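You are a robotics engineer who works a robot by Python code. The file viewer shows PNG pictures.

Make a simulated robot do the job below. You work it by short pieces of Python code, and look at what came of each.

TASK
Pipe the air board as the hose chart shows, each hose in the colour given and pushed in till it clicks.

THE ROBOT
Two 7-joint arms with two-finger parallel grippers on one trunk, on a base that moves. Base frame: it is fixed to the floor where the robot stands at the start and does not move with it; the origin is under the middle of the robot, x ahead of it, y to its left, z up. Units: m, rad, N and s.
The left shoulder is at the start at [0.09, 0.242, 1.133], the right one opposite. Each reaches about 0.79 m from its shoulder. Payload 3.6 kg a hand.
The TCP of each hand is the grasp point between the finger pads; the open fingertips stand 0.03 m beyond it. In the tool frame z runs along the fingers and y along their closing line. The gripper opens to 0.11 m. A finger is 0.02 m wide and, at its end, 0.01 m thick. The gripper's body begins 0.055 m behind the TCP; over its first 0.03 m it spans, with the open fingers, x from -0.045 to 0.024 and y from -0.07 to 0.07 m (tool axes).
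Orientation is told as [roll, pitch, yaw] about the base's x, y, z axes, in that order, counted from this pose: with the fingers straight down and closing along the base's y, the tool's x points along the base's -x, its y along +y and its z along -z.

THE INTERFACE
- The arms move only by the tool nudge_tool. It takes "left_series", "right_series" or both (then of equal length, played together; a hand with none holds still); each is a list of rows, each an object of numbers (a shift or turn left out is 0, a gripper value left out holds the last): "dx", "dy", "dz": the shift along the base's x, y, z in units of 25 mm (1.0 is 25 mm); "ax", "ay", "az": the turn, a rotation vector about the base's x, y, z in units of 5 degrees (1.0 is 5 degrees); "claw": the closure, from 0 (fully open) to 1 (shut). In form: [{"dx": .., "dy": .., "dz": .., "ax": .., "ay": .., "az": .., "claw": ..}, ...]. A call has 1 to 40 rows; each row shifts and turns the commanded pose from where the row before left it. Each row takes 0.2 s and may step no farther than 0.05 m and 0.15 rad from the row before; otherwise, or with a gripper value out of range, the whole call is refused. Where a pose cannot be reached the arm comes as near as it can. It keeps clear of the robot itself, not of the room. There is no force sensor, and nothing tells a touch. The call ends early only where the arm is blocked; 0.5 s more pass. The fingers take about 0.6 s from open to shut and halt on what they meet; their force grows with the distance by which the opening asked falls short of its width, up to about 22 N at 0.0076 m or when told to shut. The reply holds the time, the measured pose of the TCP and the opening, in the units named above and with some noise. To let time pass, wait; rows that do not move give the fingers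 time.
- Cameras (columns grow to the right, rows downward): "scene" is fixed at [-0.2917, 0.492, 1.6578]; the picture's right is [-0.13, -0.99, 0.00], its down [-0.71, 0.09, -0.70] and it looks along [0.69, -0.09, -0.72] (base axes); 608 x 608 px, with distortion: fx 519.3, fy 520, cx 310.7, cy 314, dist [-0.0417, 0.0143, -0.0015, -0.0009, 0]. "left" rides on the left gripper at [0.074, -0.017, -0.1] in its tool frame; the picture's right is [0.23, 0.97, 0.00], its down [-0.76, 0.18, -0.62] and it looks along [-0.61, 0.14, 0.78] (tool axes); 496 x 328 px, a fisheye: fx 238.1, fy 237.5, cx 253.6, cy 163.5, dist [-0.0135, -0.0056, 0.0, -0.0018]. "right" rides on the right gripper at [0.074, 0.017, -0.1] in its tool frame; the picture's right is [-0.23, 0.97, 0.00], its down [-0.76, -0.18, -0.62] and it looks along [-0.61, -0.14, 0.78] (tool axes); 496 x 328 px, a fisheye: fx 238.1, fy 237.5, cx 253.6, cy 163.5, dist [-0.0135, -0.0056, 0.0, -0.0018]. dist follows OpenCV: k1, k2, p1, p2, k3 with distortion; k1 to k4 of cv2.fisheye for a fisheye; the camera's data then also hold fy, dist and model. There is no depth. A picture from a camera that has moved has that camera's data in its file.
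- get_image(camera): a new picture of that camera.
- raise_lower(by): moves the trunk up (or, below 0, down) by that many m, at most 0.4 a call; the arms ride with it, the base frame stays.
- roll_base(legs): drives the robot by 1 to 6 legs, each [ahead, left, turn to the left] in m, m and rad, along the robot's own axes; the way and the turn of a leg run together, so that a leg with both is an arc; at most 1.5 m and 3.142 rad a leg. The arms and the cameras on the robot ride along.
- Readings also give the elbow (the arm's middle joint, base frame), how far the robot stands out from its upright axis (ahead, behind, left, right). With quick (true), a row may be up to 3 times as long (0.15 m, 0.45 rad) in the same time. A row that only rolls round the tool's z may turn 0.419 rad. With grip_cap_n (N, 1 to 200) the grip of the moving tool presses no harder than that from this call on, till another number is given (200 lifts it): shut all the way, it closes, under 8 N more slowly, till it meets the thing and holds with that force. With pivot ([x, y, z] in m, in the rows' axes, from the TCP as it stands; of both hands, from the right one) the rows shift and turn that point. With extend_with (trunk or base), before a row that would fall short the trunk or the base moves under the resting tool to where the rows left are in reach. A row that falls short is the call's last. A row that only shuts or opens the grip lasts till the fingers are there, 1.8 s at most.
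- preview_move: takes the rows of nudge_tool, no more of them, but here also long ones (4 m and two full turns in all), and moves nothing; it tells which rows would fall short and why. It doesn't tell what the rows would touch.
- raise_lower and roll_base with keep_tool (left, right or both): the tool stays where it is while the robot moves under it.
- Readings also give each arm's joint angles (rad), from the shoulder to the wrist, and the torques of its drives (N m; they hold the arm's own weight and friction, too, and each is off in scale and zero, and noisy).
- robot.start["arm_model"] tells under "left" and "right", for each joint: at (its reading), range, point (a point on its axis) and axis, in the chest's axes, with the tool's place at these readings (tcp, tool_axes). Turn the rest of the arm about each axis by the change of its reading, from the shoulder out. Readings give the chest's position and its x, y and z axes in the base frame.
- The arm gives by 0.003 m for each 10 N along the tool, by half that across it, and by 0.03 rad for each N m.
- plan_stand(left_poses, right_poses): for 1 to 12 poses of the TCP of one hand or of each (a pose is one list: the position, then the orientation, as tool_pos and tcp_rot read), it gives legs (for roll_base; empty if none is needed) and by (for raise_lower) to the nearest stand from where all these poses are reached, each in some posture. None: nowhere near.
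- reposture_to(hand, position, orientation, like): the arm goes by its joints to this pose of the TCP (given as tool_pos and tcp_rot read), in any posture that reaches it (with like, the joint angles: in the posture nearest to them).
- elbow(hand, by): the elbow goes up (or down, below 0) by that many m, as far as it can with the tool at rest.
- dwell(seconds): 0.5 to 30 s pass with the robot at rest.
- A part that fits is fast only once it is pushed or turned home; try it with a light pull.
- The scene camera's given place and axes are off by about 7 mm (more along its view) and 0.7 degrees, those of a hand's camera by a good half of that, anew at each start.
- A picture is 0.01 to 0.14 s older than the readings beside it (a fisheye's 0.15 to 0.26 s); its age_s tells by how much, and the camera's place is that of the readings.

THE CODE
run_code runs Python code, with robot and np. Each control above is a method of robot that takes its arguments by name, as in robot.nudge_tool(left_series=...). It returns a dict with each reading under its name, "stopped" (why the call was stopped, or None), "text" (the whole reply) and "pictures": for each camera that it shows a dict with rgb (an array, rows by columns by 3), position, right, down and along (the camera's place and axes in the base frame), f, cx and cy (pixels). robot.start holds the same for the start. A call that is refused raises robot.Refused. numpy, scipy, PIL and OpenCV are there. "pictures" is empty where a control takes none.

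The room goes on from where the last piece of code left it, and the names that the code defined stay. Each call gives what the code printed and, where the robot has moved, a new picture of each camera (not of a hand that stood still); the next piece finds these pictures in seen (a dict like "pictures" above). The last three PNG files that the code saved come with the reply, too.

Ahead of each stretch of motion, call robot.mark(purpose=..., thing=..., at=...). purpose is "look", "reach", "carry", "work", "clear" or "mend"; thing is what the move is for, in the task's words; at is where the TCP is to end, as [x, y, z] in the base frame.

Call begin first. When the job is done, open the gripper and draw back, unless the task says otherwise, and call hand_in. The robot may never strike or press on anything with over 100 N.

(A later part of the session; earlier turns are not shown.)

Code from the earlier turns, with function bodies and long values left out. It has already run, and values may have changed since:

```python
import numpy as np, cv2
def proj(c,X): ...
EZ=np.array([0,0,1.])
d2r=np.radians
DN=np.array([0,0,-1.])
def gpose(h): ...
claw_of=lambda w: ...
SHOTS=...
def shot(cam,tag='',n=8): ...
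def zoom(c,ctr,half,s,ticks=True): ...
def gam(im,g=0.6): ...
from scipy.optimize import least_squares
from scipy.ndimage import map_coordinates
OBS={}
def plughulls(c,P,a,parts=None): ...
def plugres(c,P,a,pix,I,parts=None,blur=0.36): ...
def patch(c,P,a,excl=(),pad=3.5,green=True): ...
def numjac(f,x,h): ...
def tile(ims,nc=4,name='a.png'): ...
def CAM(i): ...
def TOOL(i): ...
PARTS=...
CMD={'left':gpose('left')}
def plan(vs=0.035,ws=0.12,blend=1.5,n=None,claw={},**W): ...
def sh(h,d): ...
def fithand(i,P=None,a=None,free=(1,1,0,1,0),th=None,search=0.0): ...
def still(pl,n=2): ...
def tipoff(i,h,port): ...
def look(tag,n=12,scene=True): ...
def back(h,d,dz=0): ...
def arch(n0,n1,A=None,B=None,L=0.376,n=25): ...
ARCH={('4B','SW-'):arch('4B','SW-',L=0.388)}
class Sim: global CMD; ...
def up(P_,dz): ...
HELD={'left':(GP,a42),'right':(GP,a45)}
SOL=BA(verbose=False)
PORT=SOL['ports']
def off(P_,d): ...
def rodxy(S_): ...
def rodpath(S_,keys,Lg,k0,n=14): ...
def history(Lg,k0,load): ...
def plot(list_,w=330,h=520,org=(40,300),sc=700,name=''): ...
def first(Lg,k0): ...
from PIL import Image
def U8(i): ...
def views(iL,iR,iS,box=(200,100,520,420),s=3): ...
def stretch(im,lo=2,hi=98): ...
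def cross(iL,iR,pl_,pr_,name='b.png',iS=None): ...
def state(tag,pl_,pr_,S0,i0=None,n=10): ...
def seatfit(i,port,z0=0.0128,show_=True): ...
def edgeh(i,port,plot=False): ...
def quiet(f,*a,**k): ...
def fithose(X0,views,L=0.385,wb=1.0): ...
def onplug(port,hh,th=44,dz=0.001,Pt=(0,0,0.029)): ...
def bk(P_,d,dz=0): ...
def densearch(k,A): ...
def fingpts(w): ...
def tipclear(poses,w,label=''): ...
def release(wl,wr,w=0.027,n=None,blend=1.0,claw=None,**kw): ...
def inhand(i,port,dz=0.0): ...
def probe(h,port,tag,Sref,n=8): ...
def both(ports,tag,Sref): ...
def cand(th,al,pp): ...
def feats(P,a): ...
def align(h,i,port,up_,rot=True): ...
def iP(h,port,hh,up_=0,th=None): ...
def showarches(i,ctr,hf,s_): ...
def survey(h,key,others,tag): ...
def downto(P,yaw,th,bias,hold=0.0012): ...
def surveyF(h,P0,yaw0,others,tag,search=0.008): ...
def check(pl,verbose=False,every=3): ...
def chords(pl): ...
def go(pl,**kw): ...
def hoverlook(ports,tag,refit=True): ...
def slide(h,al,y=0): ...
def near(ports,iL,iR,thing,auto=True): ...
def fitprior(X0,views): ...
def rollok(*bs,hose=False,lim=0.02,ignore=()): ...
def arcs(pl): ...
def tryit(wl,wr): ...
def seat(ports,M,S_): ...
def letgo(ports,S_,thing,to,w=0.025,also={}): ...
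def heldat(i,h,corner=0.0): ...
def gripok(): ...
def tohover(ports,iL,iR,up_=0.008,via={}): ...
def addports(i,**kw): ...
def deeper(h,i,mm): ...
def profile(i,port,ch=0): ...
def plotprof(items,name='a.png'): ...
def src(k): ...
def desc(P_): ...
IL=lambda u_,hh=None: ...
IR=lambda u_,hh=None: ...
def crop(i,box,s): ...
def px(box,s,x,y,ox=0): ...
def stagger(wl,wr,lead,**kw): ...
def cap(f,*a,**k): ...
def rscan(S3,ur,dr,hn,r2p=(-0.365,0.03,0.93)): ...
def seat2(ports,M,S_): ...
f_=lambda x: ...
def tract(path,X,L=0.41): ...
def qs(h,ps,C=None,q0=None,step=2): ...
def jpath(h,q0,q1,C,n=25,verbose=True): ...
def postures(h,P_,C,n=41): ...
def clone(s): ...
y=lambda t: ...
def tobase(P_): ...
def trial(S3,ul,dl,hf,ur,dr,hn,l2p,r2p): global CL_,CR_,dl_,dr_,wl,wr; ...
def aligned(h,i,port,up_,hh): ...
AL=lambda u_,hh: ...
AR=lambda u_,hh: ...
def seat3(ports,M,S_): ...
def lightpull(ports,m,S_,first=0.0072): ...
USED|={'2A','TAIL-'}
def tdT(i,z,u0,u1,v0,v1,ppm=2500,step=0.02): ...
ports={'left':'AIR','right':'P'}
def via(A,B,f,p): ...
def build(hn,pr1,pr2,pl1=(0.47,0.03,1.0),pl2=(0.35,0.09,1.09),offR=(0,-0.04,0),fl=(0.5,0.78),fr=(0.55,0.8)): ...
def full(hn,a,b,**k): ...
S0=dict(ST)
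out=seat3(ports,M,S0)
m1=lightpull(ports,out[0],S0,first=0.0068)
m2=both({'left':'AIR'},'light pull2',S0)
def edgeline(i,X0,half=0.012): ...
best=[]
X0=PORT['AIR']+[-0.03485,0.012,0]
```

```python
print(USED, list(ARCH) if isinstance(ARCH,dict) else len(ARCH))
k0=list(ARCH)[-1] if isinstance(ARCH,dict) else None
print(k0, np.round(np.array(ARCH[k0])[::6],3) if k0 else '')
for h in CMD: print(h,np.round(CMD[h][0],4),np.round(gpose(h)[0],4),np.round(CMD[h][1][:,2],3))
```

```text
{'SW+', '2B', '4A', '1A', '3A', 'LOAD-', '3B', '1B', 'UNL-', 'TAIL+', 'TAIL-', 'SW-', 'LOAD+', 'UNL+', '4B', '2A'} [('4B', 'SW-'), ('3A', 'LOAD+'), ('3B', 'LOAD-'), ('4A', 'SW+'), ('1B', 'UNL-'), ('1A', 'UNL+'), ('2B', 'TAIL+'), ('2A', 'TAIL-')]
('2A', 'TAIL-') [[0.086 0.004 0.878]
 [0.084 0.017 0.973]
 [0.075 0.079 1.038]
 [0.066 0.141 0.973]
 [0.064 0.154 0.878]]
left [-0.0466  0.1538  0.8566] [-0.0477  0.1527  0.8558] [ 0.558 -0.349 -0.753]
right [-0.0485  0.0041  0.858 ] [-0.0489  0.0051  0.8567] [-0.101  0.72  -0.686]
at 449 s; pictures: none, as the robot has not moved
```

```python
USED|={'P','AIR'};ARCH[('P','AIR')]=arch('P','AIR',L=0.385)
WL=lambda:[back('left',0.05),off(back('left',0.12),(-0.035,-0.02,0.03))]
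WR=lambda:[back('right',0.05),off(back('right',0.13),(0.02,-0.02,0.02))]
W=dict(left=WL(),right=WR());s=Sim();s.arms(**W);pl=plan(**W);check(pl)
for h in CMD: tipclear(pl[1][h],0.025,h)
mo=letgo(ports,S0,'yellow hose',W['right'][-1],also={'left':['TAIL+','TAIL-'],'right':['1A','1B','2A','2B']})
ims=[]
for h in ports:
    i=mo[h]['i'];c=CAM(i);im,o=zoom(c,proj(c,PORT[ports[h]]+[0,0,0.008])[0],(28,28),12);ims.append(gam(im,0.65))
tile(ims,2,'a.png')
```

```text
left rows 7 bad [] mg 0.43 d 0.479 |J6| 2.09 q [ 0.67  0.99  0.09  1.66  2.44 -2.19 -0.1 ] el [-0.47  0.1   0.99]
    right rows 7 bad [] mg 0.30 d 0.436 |J6| 0.76 q [ 2.03  0.43 -1.88  2.17 -2.39  0.79 -2.34] el [ 0.17 -0.5   1.2 ]
arms | lhand 22 gauge@0, rhand 23 arch1A@0
left rows 7 bad [] min margin 0.43 max d 0.479 end q [ 0.67  0.99  0.09  1.66  2.44 -2.19 -0.1 ] elbow [-0.47  0.1   0.99]
right rows 7 bad [] min margin 0.30 max d 0.436 end q [ 2.03  0.43 -1.88  2.17 -2.39  0.79 -2.34] elbow [ 0.17 -0.5   1.2 ]
left fingers: P 6@0, cyl 12@0, gauge 23@0
right fingers: 1A 15@0, P 7@0, manif 12@0
>> left AIR open t 449.9 tip [ 1.19 -3.16 -6.88] edge 9.4 F [-2.6 -1.   1. ] w 0.0246 ports 0
>> right P open t 449.9 tip [-0.13 -0.02 -7.22] edge 8.5 F [ 0.1  0.2 -0.2] w 0.0247 ports 0
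[('TAIL+', 6.2), ('TAIL-', 9.7)]
[('1A', 8.9), ('1B', 8.6), ('2A', 8.3), ('2B', 8.7)]
at 450 s; pictures: scene, right, left, a.png
```

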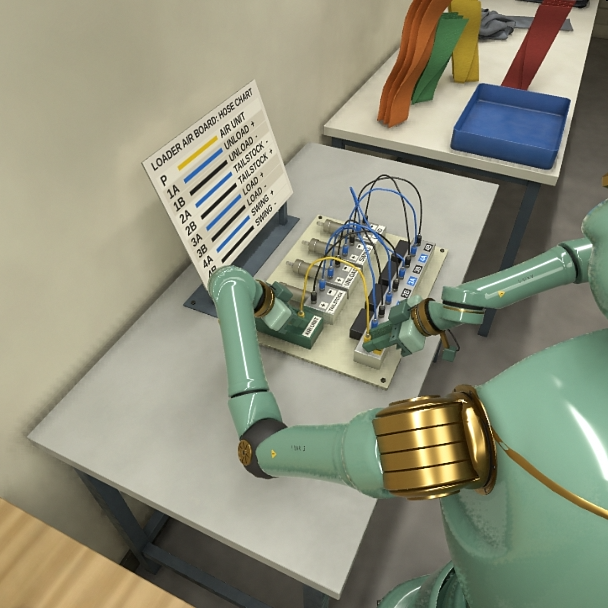

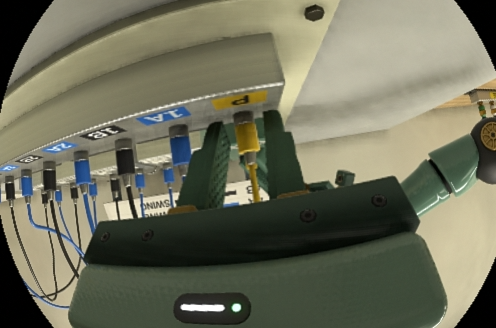

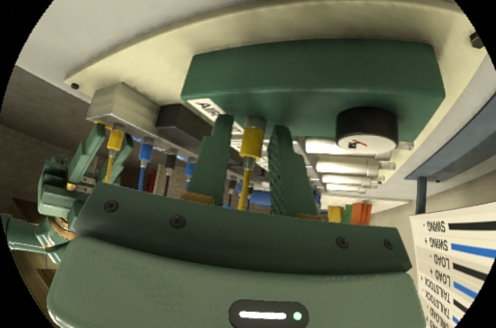

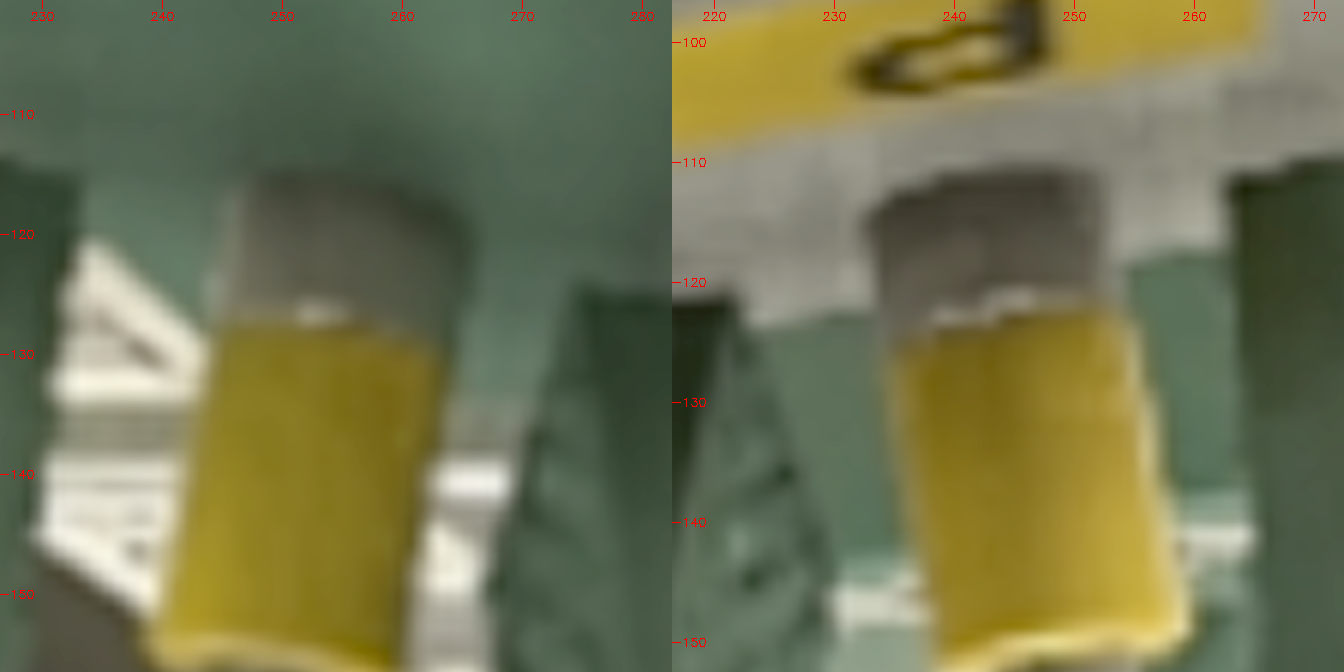

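```python
def prof3(i,port):
    c=CAM(i);v=(c['position']-PORT[port])*[1,1,0];v/=np.linalg.norm(v);y=np.cross(EZ,v);zs=np.arange(-0.006,0.034,0.0001);g=c['rgb'].astype(float);prof=0
    for az in(-20,-10,0,10,20):
        n=v*np.cos(d2r(az))+y*np.sin(d2r(az));q=proj(c,PORT[port]+n*0.0064+np.outer(zs,EZ));prof=prof+np.array([map_coordinates(g[...,k],[q[:,1],q[:,0]],order=3) for k in range(3)])/5
    return zs,prof
def yedge(i,port):
    zs,p=prof3(i,port);s=(p[0]+p[1])/2-p[2];lo=np.median(s[(zs>0.002)&(zs<0.005)]);hi=np.median(s[(zs>0.012)&(zs<0.018)])
    m=(zs>0.004)&(zs<0.013);k=np.argmax(s[m]>(lo+hi)/2)
    L=p.mean(0);d=np.gradient(cv2.GaussianBlur(L[:,None],(0,0),3)[:,0]);mm=(zs>-0.003)&(zs<0.003)
    return round(zs[m][k]*1e3,2),round(zs[mm][np.argmin(d[mm])]*1e3,2)
def refedge(i,X0,dirv,half=0.012):
    c=CAM(i);g=c['rgb'].astype(float).mean(2);offs=np.arange(-5,5,0.05);pr=0
    for dv in np.linspace(-half,half,25):
        q=proj(c,X0+np.array(dirv)*dv)[0];pr=pr+map_coordinates(g,[q[1]+offs,q[0]+0*offs],order=3)
    d2=-np.gradient(np.gradient(cv2.GaussianBlur(pr[:,None]/25,(0,0),14)[:,0]));k=np.argmax(d2[25:-25])+25
    Jz=proj(c,X0+[0,0,1e-3])[0][1]-proj(c,X0)[0][1]
    return offs[k]/Jz
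shot('left','open2',16);iL=len(SHOTS)-1;shot('right','open2',16);iR=len(SHOTS)-1
SOL['nz'][iL]=np.zeros(6);SOL['nz'][iR]=np.zeros(6)
for i in (351,355,357,mo['left']['i'],iL):
    e=refedge(i,X0,(0,1,0));print('AIR',i,SHOTS[i]['tag'],yedge(i,'AIR'),'ref %.2f'%e,'-> %.2f'%(yedge(i,'AIR')[0]-e))
print([(round(dv*1e3,1),round(refedge(347,PORT['P']+[0,-dv,0],(1,0,0)),2),round(refedge(344,PORT['P']+[0,-dv,0],(1,0,0)),2)) for dv in np.arange(0.030,0.045,0.001)])
```

```text
shot 360 left open2
shot 361 right open2
AIR 351 home (np.float64(10.6), np.float64(-1.0)) ref 1.32 -> 9.28
AIR 355 light pull (np.float64(9.7), np.float64(-1.7)) ref 0.30 -> 9.40
AIR 357 light pull2 (np.float64(9.9), np.float64(-3.0)) ref 0.45 -> 9.45
AIR 358 open (np.float64(9.5), np.float64(0.6)) ref 0.42 -> 9.08
AIR 360 open2 (np.float64(9.5), np.float64(0.6)) ref 0.42 -> 9.08
[(np.float64(30.0), np.float64(-2.24), np.float64(0.16)), (np.float64(31.0), np.float64(-1.74), np.float64(0.69)), (np.float64(32.0), np.float64(-1.25), np.float64(1.2)), (np.float64(33.0), np.float64(-0.73), np.float64(1.71)), (np.float64(34.0), np.float64(-0.22), np.float64(-0.32)), (np.float64(35.0), np.float64(0.32), np.float64(0.19)), (np.float64(36.0), np.float64(-2.33), np.float64(-2.36)), (np.float64(37.0), np.float64(-1.94), np.float64(-1.9)), (np.float64(38.0), np.float64(-1.4), np.float64(-1.36)), (np.float64(39.0), np.float64(-0.87), np.float64(-0.79)), (np.float64(40.0), np.float64(-0.31), np.float64(-0.22)), (np.float64(41.0), np.float64(0.25), np.float64(0.34)), (np.float64(42.0), np.float64(0.79), np.float64(0.9)), (np.float64(43.0), np.float64(1.34), np.float64(1.48)), (np.float64(44.0), np.float64(1.88), np.float64(2.03))]
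at 450 s; pictures: none, as the robot has not moved
```

```python
XP=PORT['P']+[0,-0.0405,0]
for i in (352,356,mo['right']['i'],iR):
    e=refedge(i,XP,(1,0,0));print('P',i,SHOTS[i]['tag'],yedge(i,'P'),'ref %.2f'%e,'-> %.2f'%(yedge(i,'P')[0]-e))
for p_ in ['1A','1B','2A','2B','3A']:
    e=refedge(iR,PORT[p_]+[0,-0.0405,0],(1,0,0));print(p_,edgeh(iR,p_),'ref %.2f'%e)
im=np.full((600,1300,3),255,np.uint8)
for z in range(-6,36,2): x=int((z+6)*30);cv2.line(im,(x,0),(x,600),(225,225,225),1);cv2.putText(im,str(z),(x+2,590),0,0.45,(0,0,0),1)
for (i,p_,e,cols) in[(iL,'AIR',refedge(iL,X0,(0,1,0)),[(255,0,0),(0,160,0),(0,0,255)]),(iR,'P',refedge(iR,XP,(1,0,0)),[(255,150,150),(130,220,130),(150,150,255)])]:
    zs,p=prof3(i,p_)
    for k in range(3): cv2.polylines(im,[np.c_[(zs*1e3-e+6)*30,560-p[k]*3.5].astype(np.int32)],False,cols[k],2,cv2.LINE_AA)
Image.fromarray(im).save('a.png')
print(PARTS)
```

```text
P 352 home (np.float64(7.9), np.float64(-0.3)) ref -0.36 -> 8.26
P 356 light pull (np.float64(7.9), np.float64(-0.7)) ref -0.78 -> 8.68
P 359 open (np.float64(9.0), np.float64(0.0)) ref 0.11 -> 8.89
P 361 open2 (np.float64(9.0), np.float64(0.0)) ref 0.11 -> 8.89
1A (np.float64(8.9), 14) ref 0.26
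1B (np.float64(8.6), 13) ref 0.28
2A (np.float64(8.3), 11) ref 0.39
2B (np.float64(8.7), 10) ref 0.72
3A (np.float64(8.4), 8) ref 0.91
[(-0.034, -0.0205, 0.0022), (-0.0205, -0.0128, 0.003), (-0.0128, 0.0053, 0.0065), (0.0053, 0.0128, 0.006), (0.0128, 0.0212, 0.0024)]
at 450 s; pictures: a.png
```

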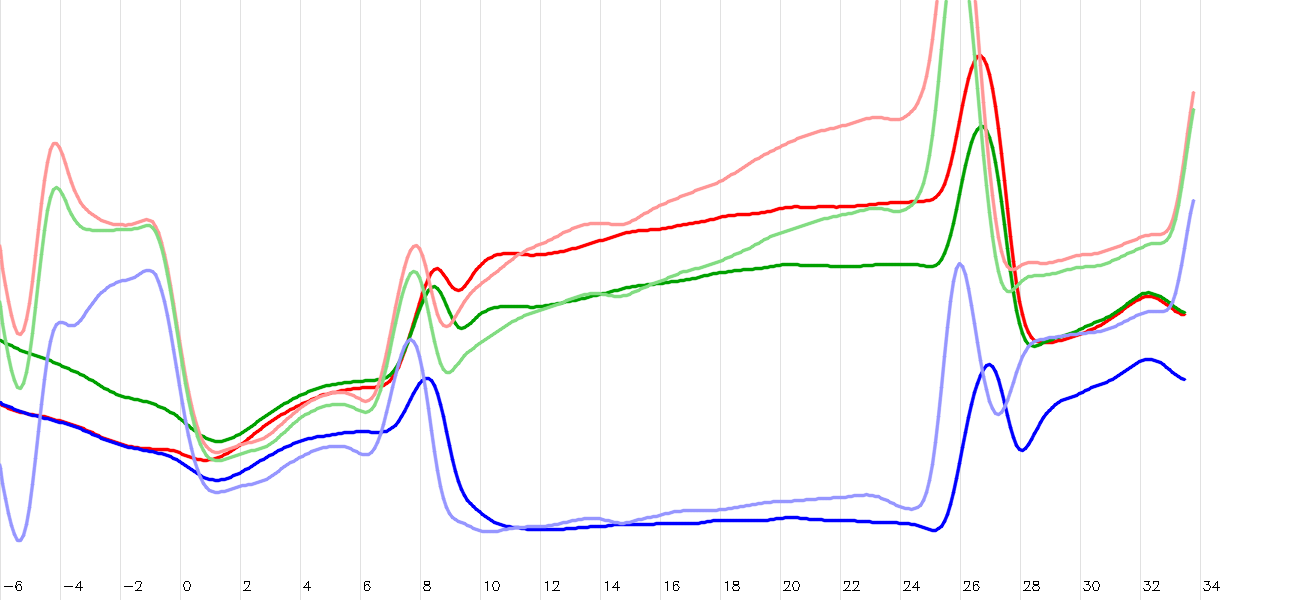

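```python
W=dict(left=WL(),right=WR());n_=8
cl=[claw_of(0.025)]*3+list(np.linspace(claw_of(0.025),claw_of(0.07),6)[1:])
pl=plan(n=n_,claw={'left':[float(x) for x in cl],'right':[float(x) for x in cl]},**W);check(pl)
print([np.round(np.linalg.norm(P_[0]-CMD['left'][0]),3) for P_ in pl[1]['left']],np.round(cl,2))
for h in CMD: tipclear(pl[1][h][:3],0.025,h);tipclear(pl[1][h][3:],0.07,h)
```

```text
left rows 8 bad [] min margin 0.43 max d 0.480 end q [ 0.67  1.04  0.04  1.66  2.43 -2.11 -0.15] elbow [-0.48  0.1   1.  ]
right rows 8 bad [] min margin 0.31 max d 0.439 end q [ 2.03  0.43 -1.88  2.17 -2.38  0.79 -2.35] elbow [ 0.17 -0.5   1.2 ]
[np.float64(0.01), np.float64(0.03), np.float64(0.055), np.float64(0.08), np.float64(0.104), np.float64(0.129), np.float64(0.149), np.float64(0.159)] [0.77 0.77 0.77 0.69 0.61 0.53 0.45 0.36]
left fingers: P 5@0, cyl 11@0, gauge 23@0
left fingers: 
right fingers: 1A 15@0, P 6@0, manif 11@0
right fingers:
at 450 s; pictures: scene
```

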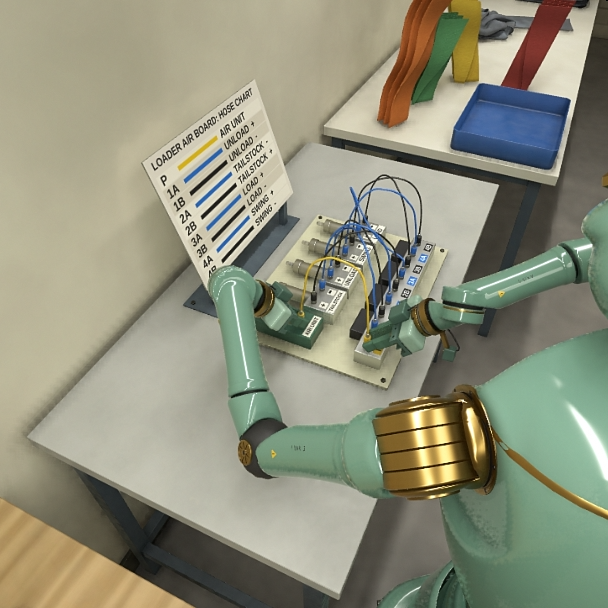

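```python
c0=float(claw_of(0.025));cl=[c0]*3+[0.68,0.5,0.3,0.12,0.0]
pl=plan(n=8,claw={'left':cl,'right':cl},**W);check(pl)
for h in CMD: tipclear(pl[1][h][3:5],0.06,h);tipclear(pl[1][h][5:],0.11,h)
go(pl)
iL,iR,iS=look('final',n=24)
c=CAM(iS);Image.fromarray(np.clip(c['rgb'],0,255).astype(np.uint8)).crop((220,160,470,400)).resize((1500,1440),Image.BICUBIC).save('a.png')
Image.fromarray(np.clip(CAM(iR)['rgb'],0,255).astype(np.uint8)).rotate(180).crop((150,130,496,328)).resize((1730,990),Image.BICUBIC).save('b.png')
Image.fromarray(np.clip(CAM(iL)['rgb'],0,255).astype(np.uint8)).rotate(180).crop((100,130,446,328)).resize((1730,990),Image.BICUBIC).save('c.png')
```

```text
left rows 8 bad [] min margin 0.43 max d 0.480 end q [ 0.67  1.04  0.04  1.66  2.43 -2.11 -0.15] elbow [-0.48  0.1   1.  ]
right rows 8 bad [] min margin 0.31 max d 0.439 end q [ 2.03  0.43 -1.88  2.17 -2.38  0.79 -2.35] elbow [ 0.17 -0.5   1.2 ]
left fingers: 
left fingers: 
right fingers: 
right fingers: 
left err mm [ 0.1 -2.   0.1] deg [-0.01  0.23  0.11] w 0.1099
right err mm [-1.3 -0.2  1.1] deg [0.44 0.01 0.33] w 0.1101
shot 362 left final
shot 363 right final
shot 364 scene final
at 452 s; pictures: scene, right, left, a.png, b.png, c.png
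```

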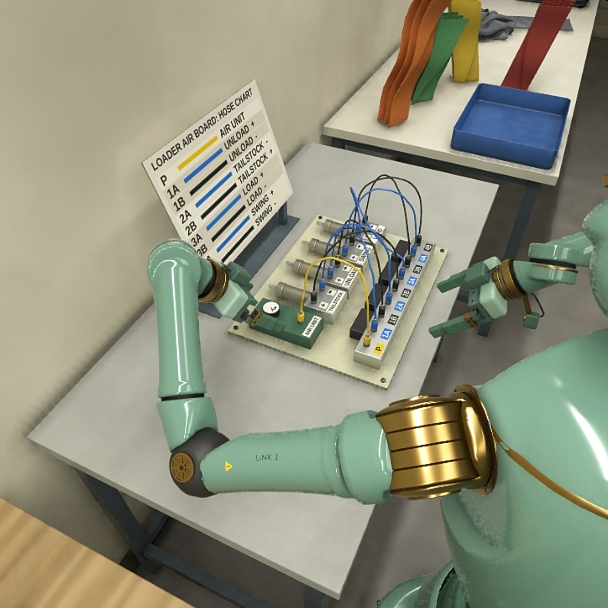

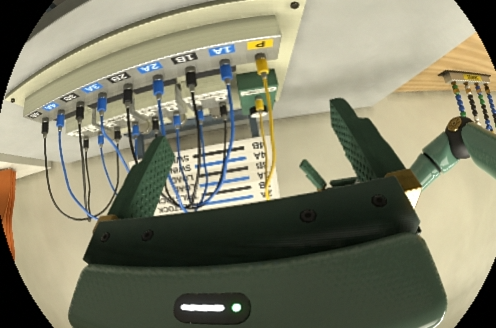

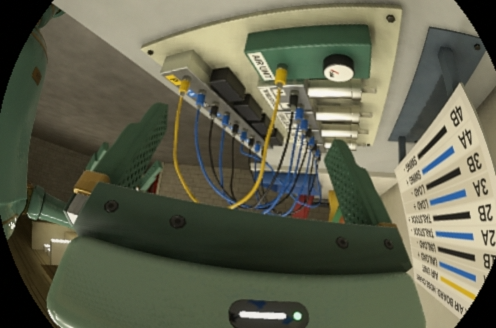

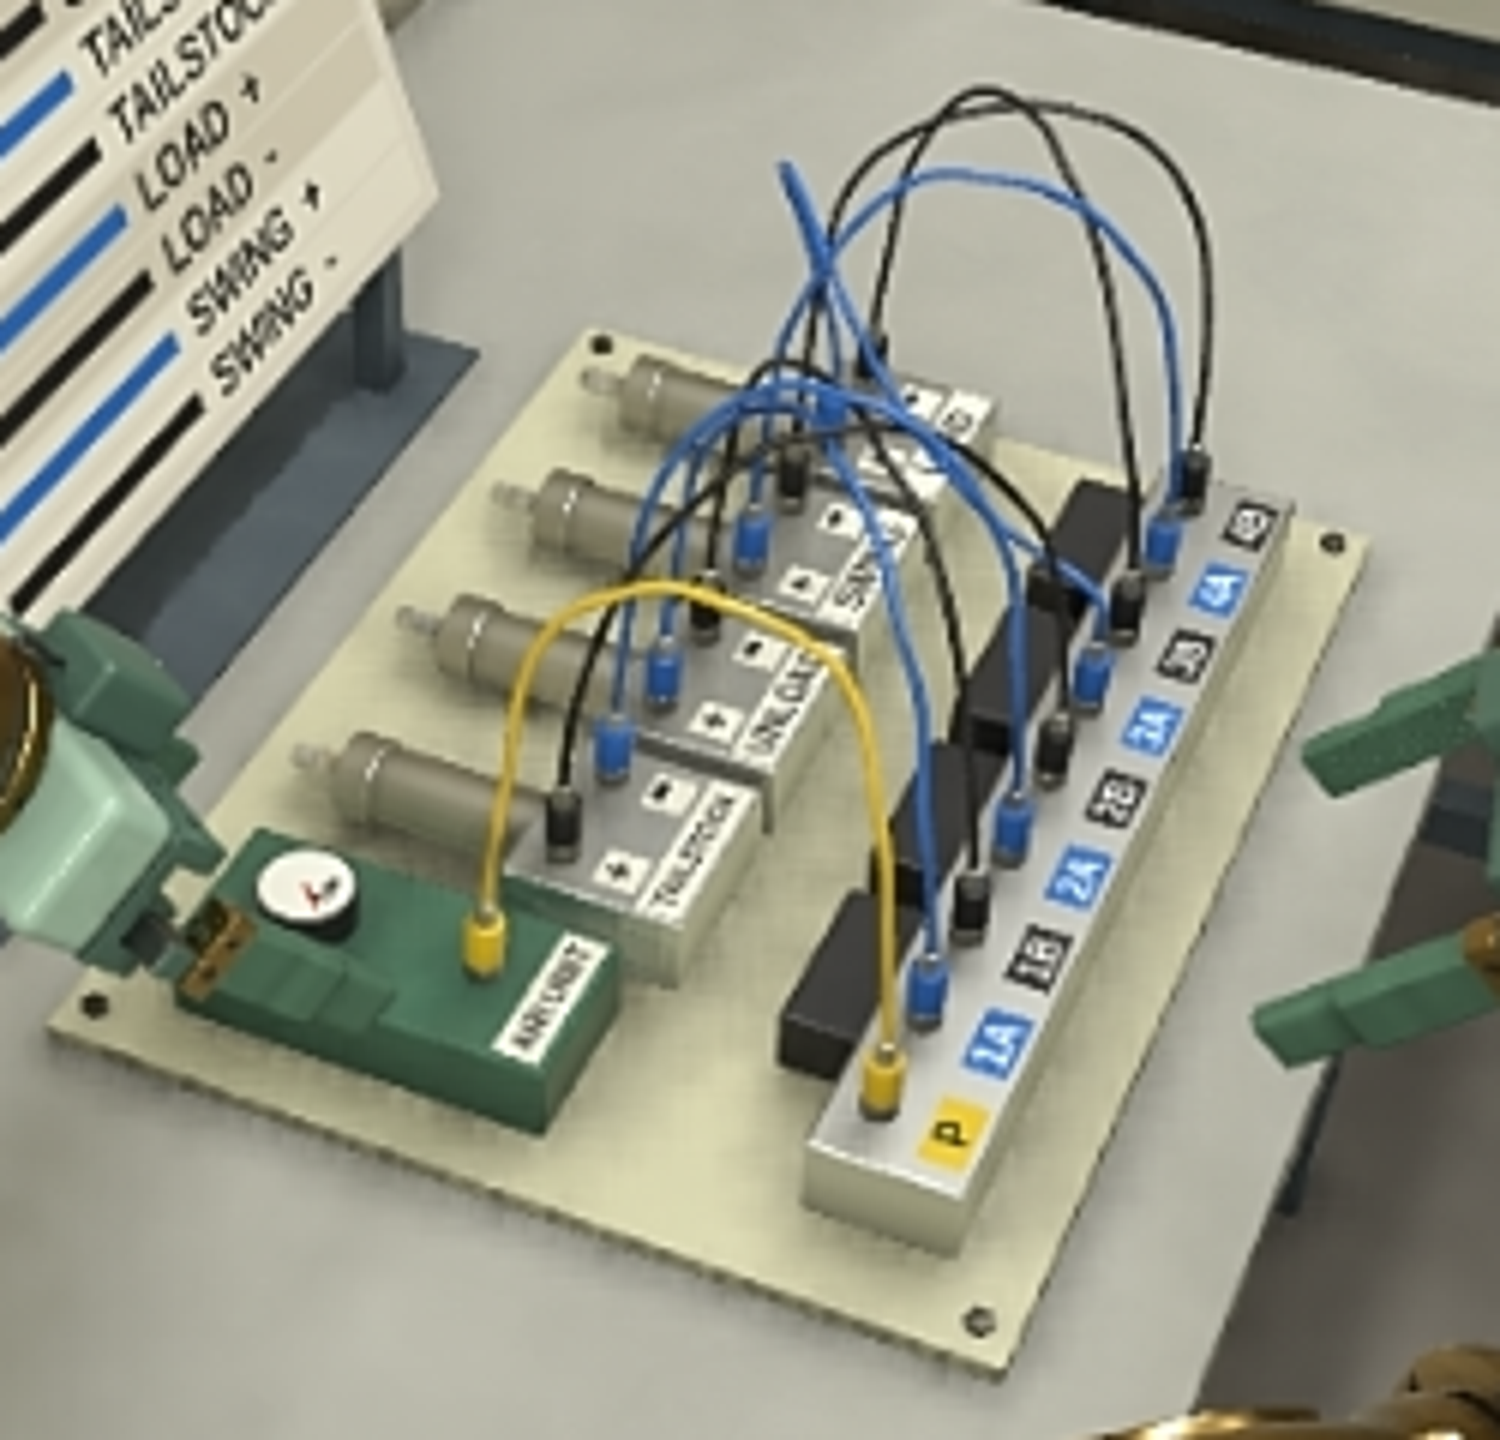

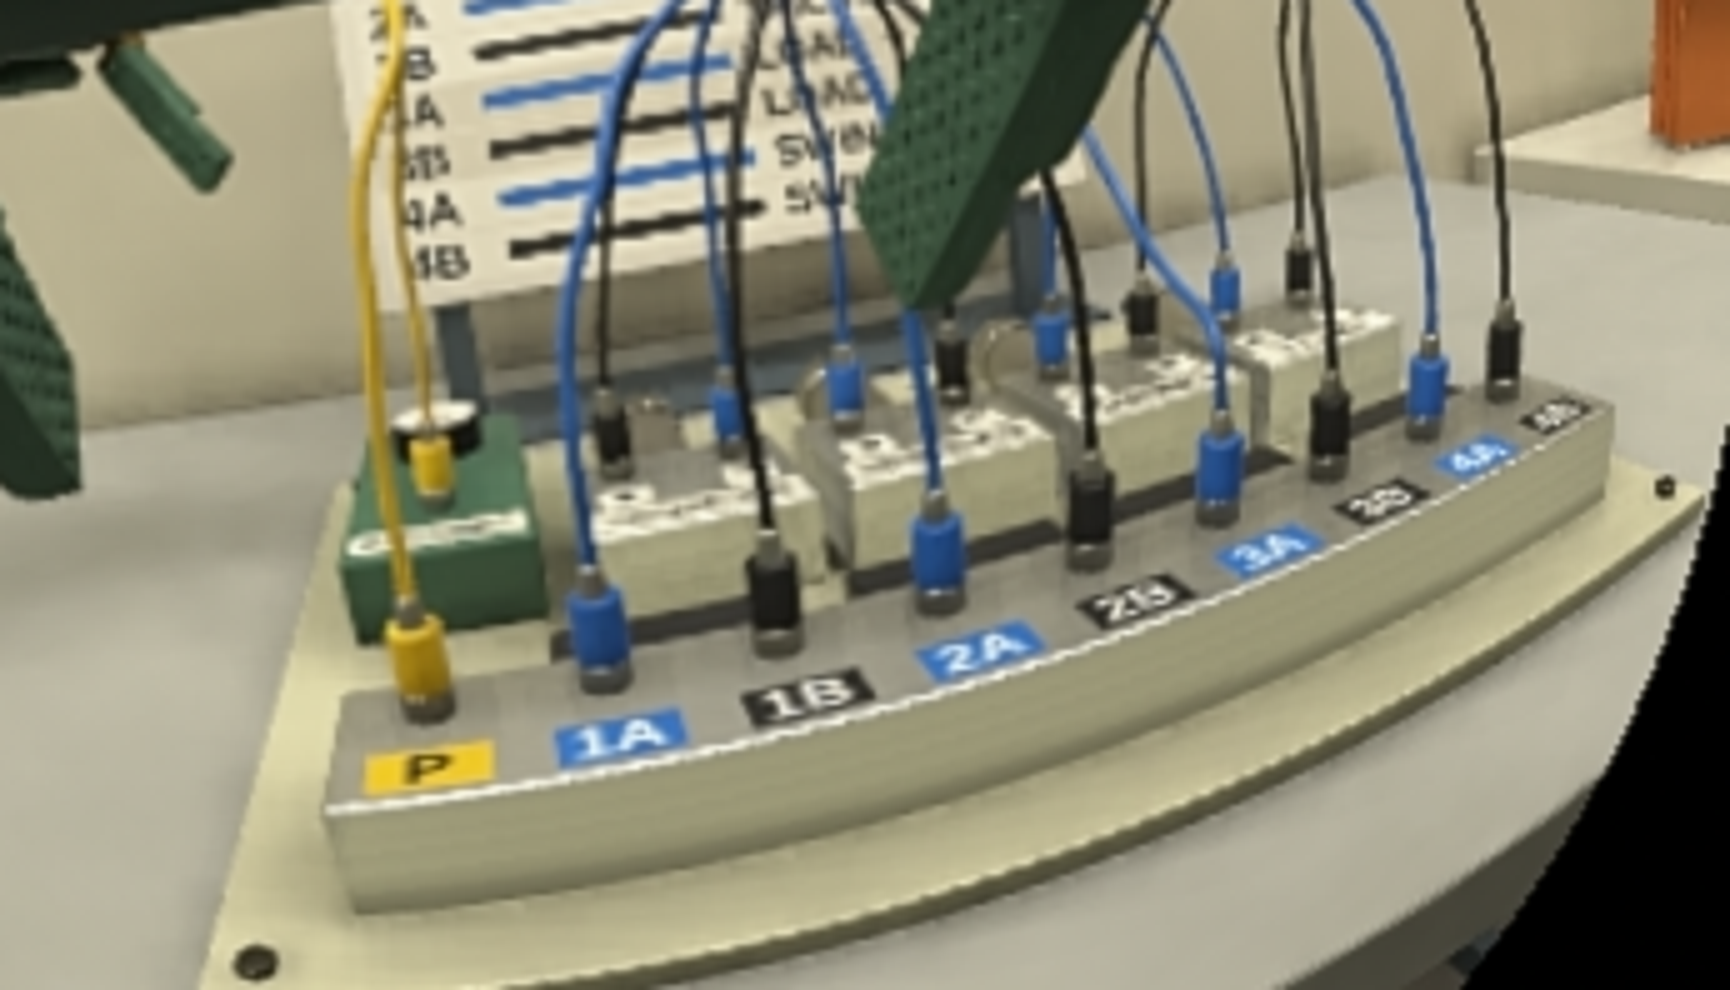

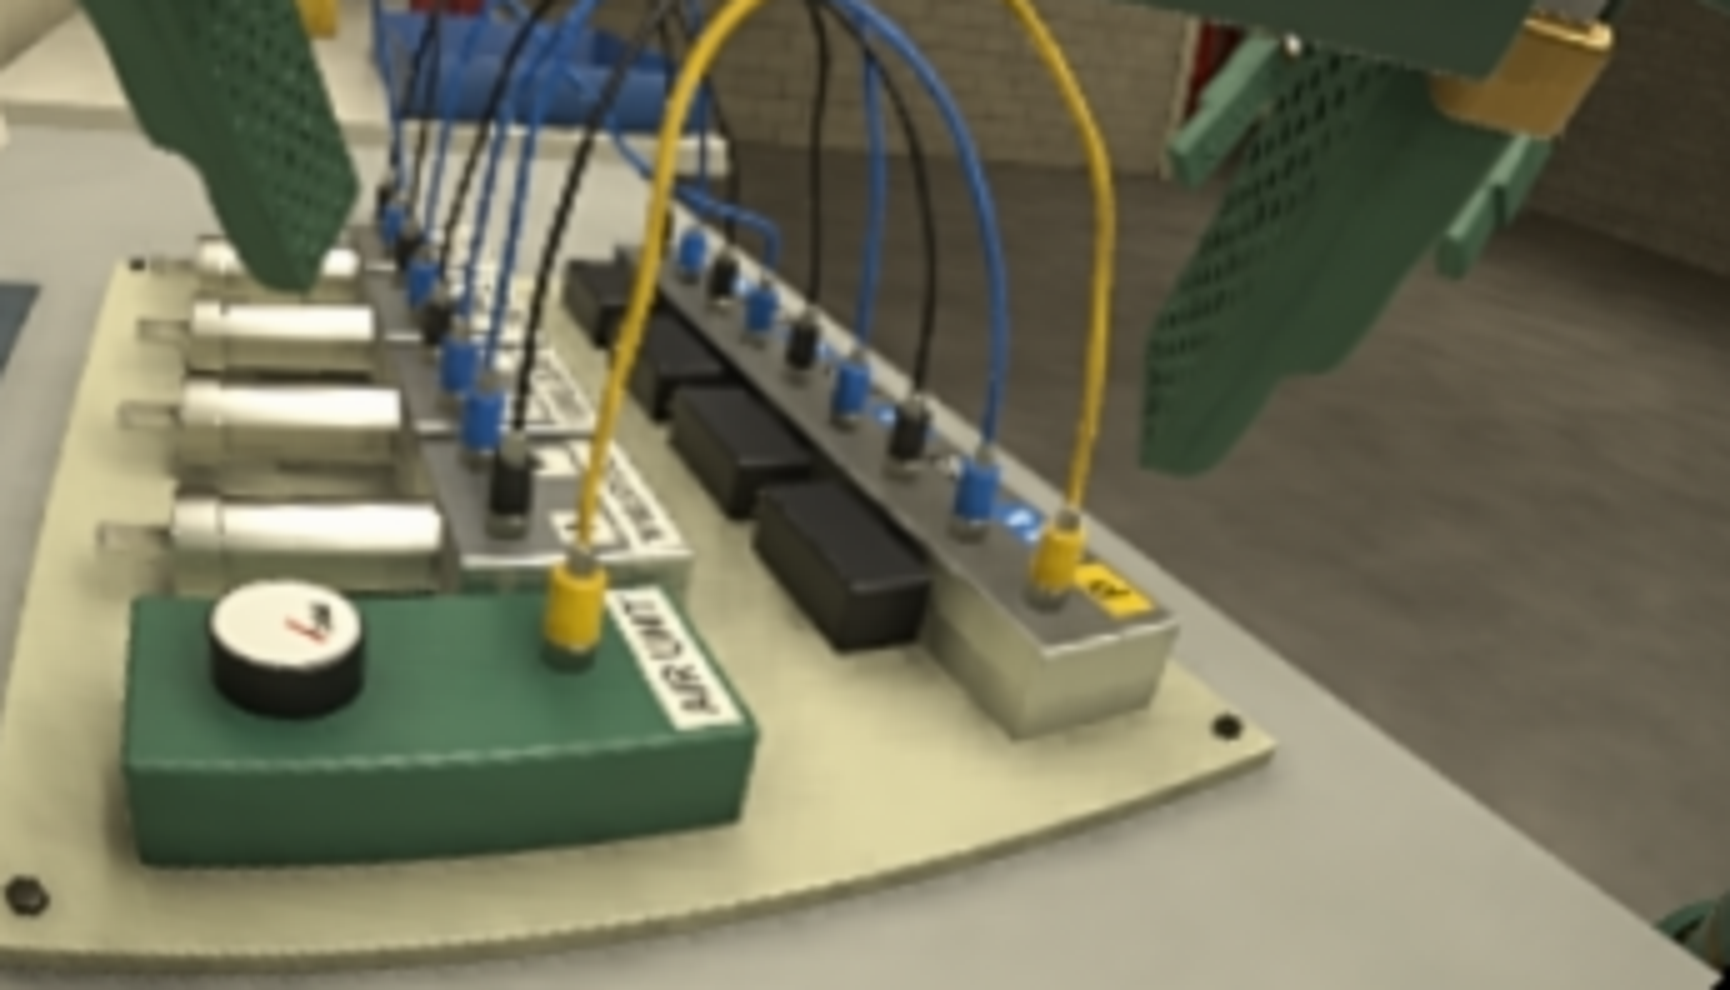

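```python
near=['P','1A','1B','2A','2B','3A','3B','4A','4B'];far=['AIR','TAIL+','TAIL-','UNL+','UNL-','SW+','SW-','LOAD+','LOAD-']
def fitplug(i,p_):
    c=CAM(i);P=PORT[p_]+[0,0,0.0128];a=DN.copy().astype(float)
    v=(c['position']-P)*[1,1,0];v/=np.linalg.norm(v);y=np.cross(EZ,v)
    for it in range(3):
        pix,I=patch(c,P,a)
        f=lambda x:P+(EZ*x[0]+y*x[1])*1e-3
        g=lambda x:plugres(c,f(x),a,pix,I,blur=0.6 if it==0 else 0.4)
        s=least_squares(g,np.zeros(2),jac=lambda x:numjac(g,x,np.array([.1,.1])),loss='soft_l1',f_scale=12,max_nfev=15);P=f(s.x)
    d=(P-PORT[p_]-[0,0,0.0128])*1e3;return round(d[2],2),round(d@y,2)
for i in (iR,iL,iS):
    SOL['nz'].setdefault(i,np.zeros(6))
    for row in (near,far):
        try: print(i,' '.join('%s %.1f/%.1f'%(p_,*fitplug(i,p_)) for p_ in row))
        except Exception as e: print('err',e)
for row in (near,far): print('edgeh',' '.join('%s %.1f'%(p_,edgeh(iR,p_)[0]) for p_ in row[1:]))
a0=robot.start['pictures']['scene']['rgb'];a1=np.clip(CAM(iS)['rgb'],0,255).astype(np.uint8)
Image.fromarray(np.hstack([a0,a1])).resize((1824,912),Image.BICUBIC).save('a.png')
Image.fromarray(a0).crop((135,70,305,300)).resize((1020,1380),Image.BICUBIC).save('b.png')
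```

```text
363 P -1.1/0.7 1A -1.2/0.8 1B -0.8/0.5 2A -0.5/0.1 2B -0.4/1.3 3A -0.8/1.1 3B -0.7/0.7 4A -0.5/1.8 4B -0.6/-0.0
363 AIR -0.5/-0.4 TAIL+ -1.1/1.3 TAIL- -3.2/-0.2 UNL+ -2.7/0.9 UNL- 0.2/-1.1 SW+ -1.3/5.5 SW- -0.4/1.2 LOAD+ -1.9/1.2 LOAD- 1.3/3.4
362 P 2.3/1.2 1A 1.1/0.7 1B 1.9/0.6 2A -0.2/1.2 2B 1.5/1.2 3A 2.3/-0.4 3B 0.5/2.1 4A 0.1/2.5 4B -7.7/-0.4
362 AIR 0.5/-1.8 TAIL+ -0.0/1.2 TAIL- 1.3/6.6 UNL+ 10.3/-1.2 UNL- -0.4/-0.3 SW+ 10.5/-2.7 SW- 2.2/-2.3 LOAD+ 1.1/-3.6 LOAD- 0.8/3.1
364 P -1.7/-2.2 1A 2.7/-1.9 1B 0.4/-0.4 2A 3.9/-0.0 2B 3.0/1.1 3A -2.3/-4.8 3B 3.3/-0.2 4A -2.2/-5.0 4B -1.4/-0.8
364 AIR 0.5/2.8 TAIL+ -0.0/0.5 TAIL- -1.2/1.1 UNL+ -3.3/1.2 UNL- -7.8/0.3 SW+ 14.8/0.1 SW- 0.3/1.1 LOAD+ -5.4/3.2 LOAD- 0.3/0.8
edgeh 1A 8.2 1B 8.6 2A 8.4 2B 8.5 3A 8.6 3B 8.5 4A 8.8 4B 8.4
edgeh TAIL+ 6.8 TAIL- 8.6 UNL+ 8.6 UNL- 7.4 SW+ 6.9 SW- 9.0 LOAD+ 8.4 LOAD- 8.3
at 452 s; pictures: a.png, b.png
```

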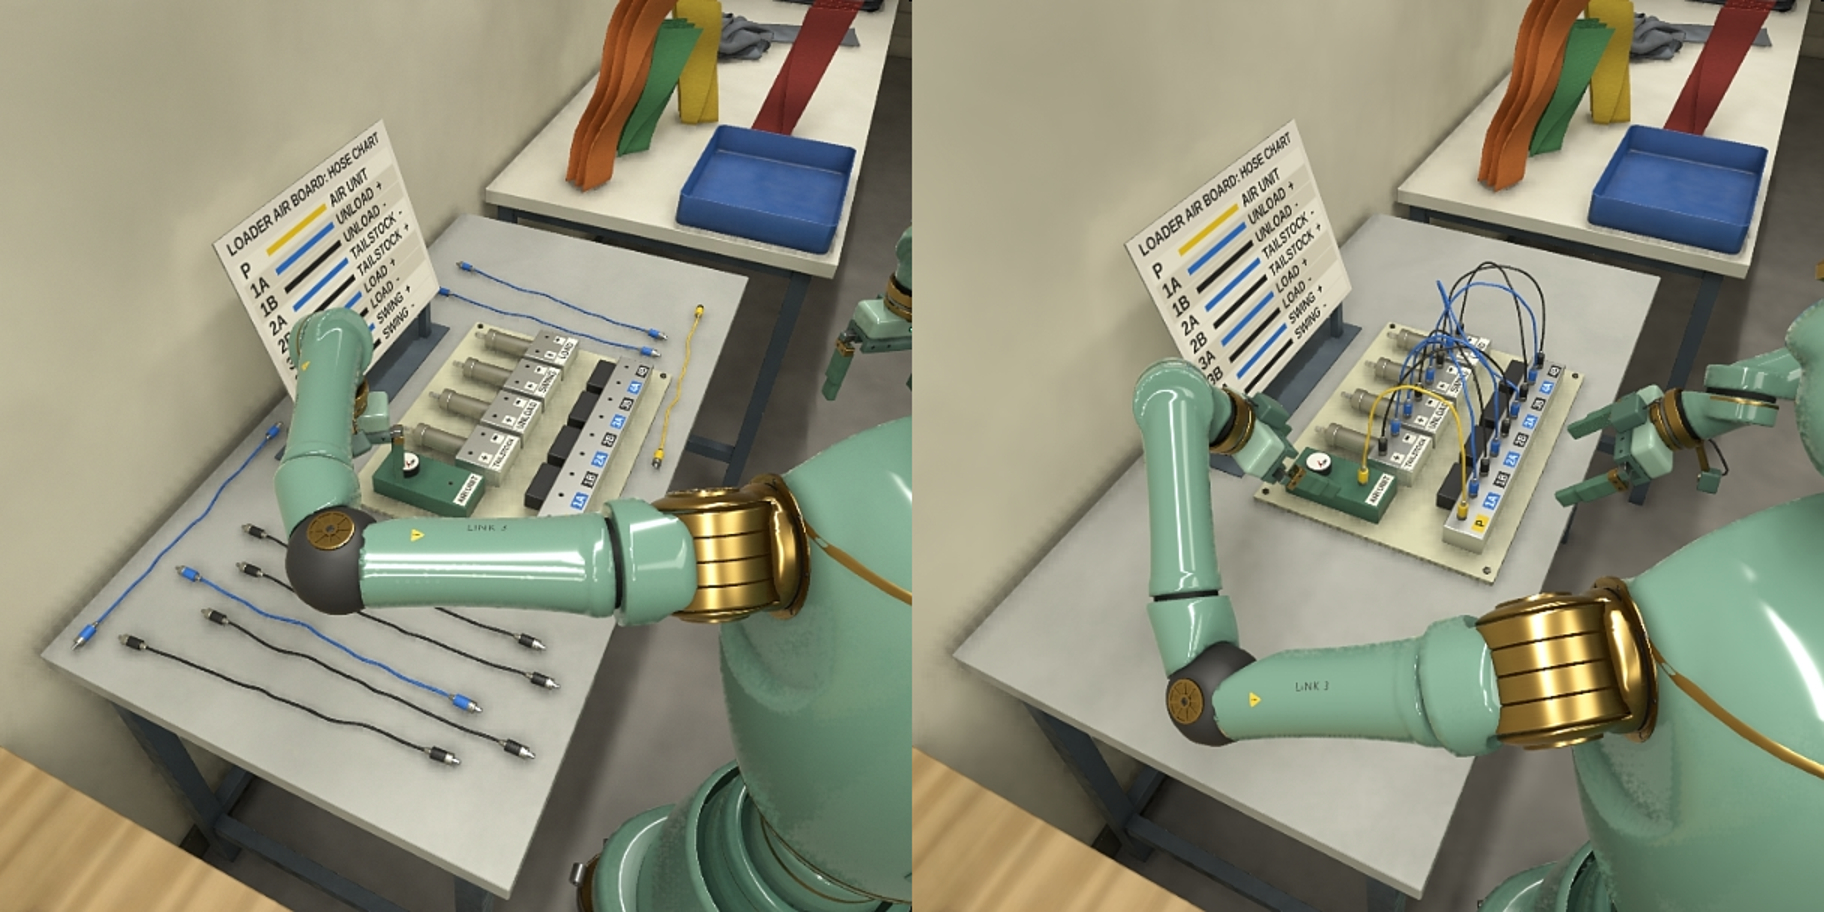

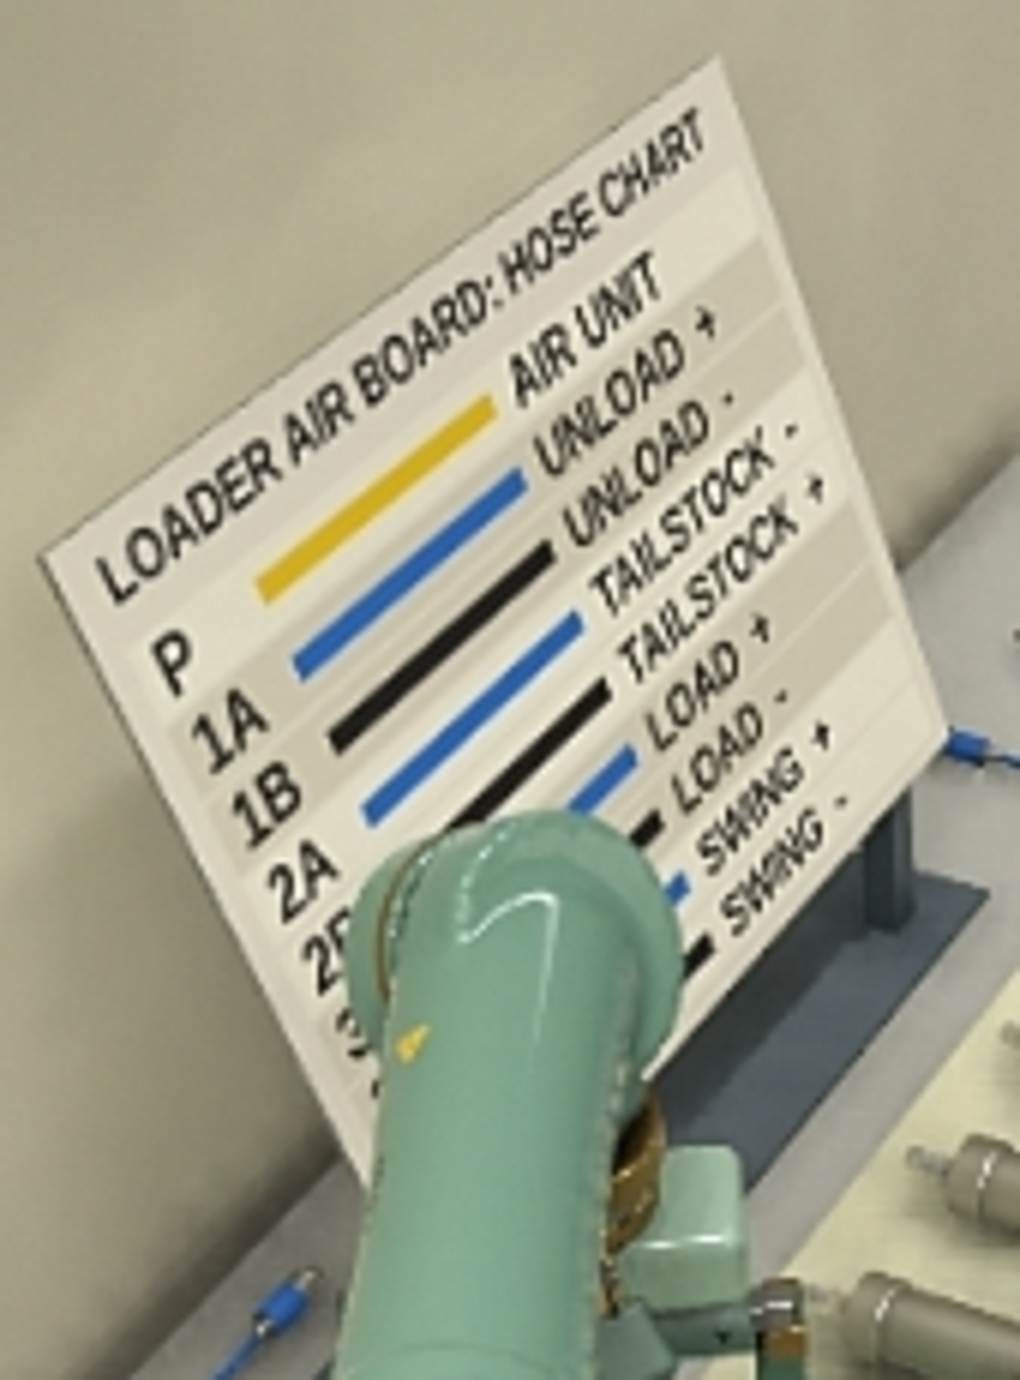

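```python
def strip(i,names,s=14,half=(9,14)):
    ims=[];c=CAM(i)
    for p_ in names:
        P=PORT[p_]+[0,0,0.0128];im,o=zoom(c,proj(c,P+[0,0,0.002])[0],half,s);im=gam(im,0.7)
        for H in plughulls(c,P,DN)[2:4]: cv2.polylines(im,[np.round(((H-o+.5)*s-.5)*16).astype(np.int32)],True,(255,0,0),1,cv2.LINE_AA,4)
        cv2.putText(im,'%d %s'%(i,p_),(4,im.shape[0]-6),0,0.55,(255,255,0),2);ims.append(im)
    return ims
tile(strip(iR,far,11)+strip(341,far,11)+strip(347,far,11),9,'a.png')
for i in (341,344,347,iR):
    print(i,' '.join('%s %.1f'%(p_,edgeh(i,p_)[0]) for p_ in far[1:]))
# all earlier right-camera pictures with a view of SW- and LOAD+
for j,s_ in enumerate(SHOTS):
    if j>150 and s_['cam']!='scene' and len(OBS.get(j,{}))>=2:
        c=CAM(j);r=[]
        for p_ in ['SW+','SW-','LOAD+','LOAD-']:
            d_=PORT[p_]-c['position'];uv=proj(c,PORT[p_])[0]
            if np.linalg.norm(d_)<0.33 and d_@c['along']>0.03 and 5<uv[0]<490 and 5<uv[1]<175: r.append('%s %.1f (%.2f m)'%(p_,edgeh(j,p_)[0],np.linalg.norm(d_)))
        if r and j>205: print(j,s_['cam'],s_['tag'],r)
```

```text
341 TAIL+ 7.8 TAIL- 8.4 UNL+ 8.5 UNL- 8.3 SW+ 8.0 SW- 7.9 LOAD+ 8.2 LOAD- 8.0
344 TAIL+ 8.8 TAIL- 7.8 UNL+ 8.2 UNL- 8.6 SW+ 8.2 SW- 8.2 LOAD+ 8.5 LOAD- 8.4
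347 TAIL+ 8.4 TAIL- 8.5 UNL+ 8.2 UNL- 8.3 SW+ 9.3 SW- 8.1 LOAD+ 8.3 LOAD- 9.2
363 TAIL+ 6.8 TAIL- 8.6 UNL+ 8.6 UNL- 7.4 SW+ 6.9 SW- 9.0 LOAD+ 8.4 LOAD- 8.3
210 left k3 above ['SW+ 8.3 (0.25 m)', 'SW- 8.2 (0.29 m)', 'LOAD+ 9.6 (0.32 m)']
213 left k3 hover ['SW+ 8.3 (0.20 m)', 'SW- 8.8 (0.24 m)', 'LOAD+ 9.2 (0.28 m)', 'LOAD- 8.5 (0.32 m)']
214 right k3 hover ['SW+ 7.9 (0.32 m)']
216 left in ['SW+ 8.2 (0.20 m)', 'SW- 8.5 (0.23 m)', 'LOAD+ 9.0 (0.27 m)', 'LOAD- 8.2 (0.31 m)']
217 right in ['SW+ 8.5 (0.32 m)']
218 left home ['SW+ 8.6 (0.19 m)', 'SW- 8.5 (0.23 m)', 'LOAD+ 8.5 (0.27 m)', 'LOAD- 8.8 (0.31 m)']
219 right home ['SW+ 8.9 (0.32 m)']
220 left light pull ['SW+ 8.6 (0.19 m)', 'SW- 8.5 (0.23 m)', 'LOAD+ 8.7 (0.27 m)']
221 right light pull ['SW+ 7.8 (0.32 m)']
223 left open ['SW+ 10.5 (0.19 m)', 'SW- 8.2 (0.23 m)', 'LOAD+ 8.6 (0.27 m)', 'LOAD- 8.3 (0.31 m)']
224 right open ['SW+ 8.9 (0.32 m)']
225 right open2 ['SW+ 8.9 (0.32 m)']
242 left b arrive ['SW+ 8.9 (0.25 m)', 'SW- 9.2 (0.29 m)', 'LOAD+ 9.0 (0.33 m)']
245 left b hover ['SW+ 8.9 (0.23 m)', 'SW- 8.1 (0.27 m)', 'LOAD+ 8.9 (0.31 m)']
248 left in ['SW+ 9.1 (0.23 m)', 'SW- 9.0 (0.27 m)', 'LOAD+ 9.4 (0.31 m)']
250 left home ['SW+ 9.1 (0.23 m)', 'SW- 8.9 (0.27 m)', 'LOAD+ 9.1 (0.31 m)']
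252 left home2 ['SW+ 9.1 (0.23 m)', 'SW- 9.2 (0.27 m)', 'LOAD+ 9.4 (0.31 m)']
254 left light pull ['SW+ 8.9 (0.23 m)', 'SW- 9.4 (0.27 m)']
256 left clear ['SW+ 8.6 (0.23 m)', 'SW- 9.2 (0.27 m)', 'LOAD+ 9.0 (0.31 m)']
258 left in ['SW+ 8.9 (0.23 m)', 'SW- 8.3 (0.27 m)', 'LOAD+ 8.3 (0.31 m)']
259 left home ['SW+ 8.5 (0.23 m)', 'SW- 8.4 (0.27 m)', 'LOAD+ 8.4 (0.31 m)']
261 left light pull ['SW+ 7.7 (0.23 m)', 'SW- 7.3 (0.27 m)', 'LOAD+ 7.1 (0.31 m)']
263 left light pull2 ['SW+ 8.7 (0.23 m)', 'SW- 8.7 (0.27 m)']
264 left open ['SW+ 8.7 (0.23 m)', 'SW- 9.4 (0.27 m)', 'LOAD+ 8.9 (0.31 m)']
279 left k4 hover ['SW+ 8.8 (0.32 m)']
280 right k4 hover ['SW+ 8.7 (0.31 m)', 'SW- 8.5 (0.33 m)']
282 left in ['SW+ 9.4 (0.32 m)']
283 right in ['SW+ 7.7 (0.31 m)', 'SW- 7.3 (0.32 m)']
284 left home ['SW+ 11.0 (0.32 m)']
285 right home ['SW+ 8.7 (0.31 m)', 'SW- 8.2 (0.32 m)']
286 left light pull ['SW+ 9.0 (0.32 m)']
287 right light pull ['SW+ 8.1 (0.31 m)', 'SW- 8.5 (0.32 m)']
288 left light pull2 ['SW+ 8.6 (0.31 m)']
289 right light pull2 ['SW+ 8.5 (0.31 m)', 'SW- 8.5 (0.32 m)']
290 left clear ['SW+ 9.4 (0.32 m)']
291 left in ['SW+ 8.8 (0.32 m)']
292 left home ['SW+ 8.7 (0.32 m)']
293 left light pull ['SW+ 8.6 (0.32 m)']
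294 left open ['SW+ 9.4 (0.32 m)']
295 right open ['SW+ 9.7 (0.31 m)', 'SW- 8.6 (0.32 m)']
315 left bb hover ['SW+ 8.5 (0.25 m)', 'SW- 9.6 (0.29 m)', 'LOAD+ 9.0 (0.33 m)']
316 right bb hover ['SW+ 7.7 (0.33 m)']
318 left in ['SW+ 7.3 (0.25 m)', 'SW- 7.4 (0.29 m)', 'LOAD+ 7.7 (0.33 m)']
322 left eased ['SW+ 9.0 (0.25 m)', 'SW- 9.0 (0.29 m)']
324 left light pull ['SW+ 9.2 (0.25 m)', 'SW- 9.1 (0.29 m)']
326 left open ['SW+ 8.0 (0.25 m)', 'SW- 8.6 (0.29 m)']
at 452 s; pictures: a.png
```

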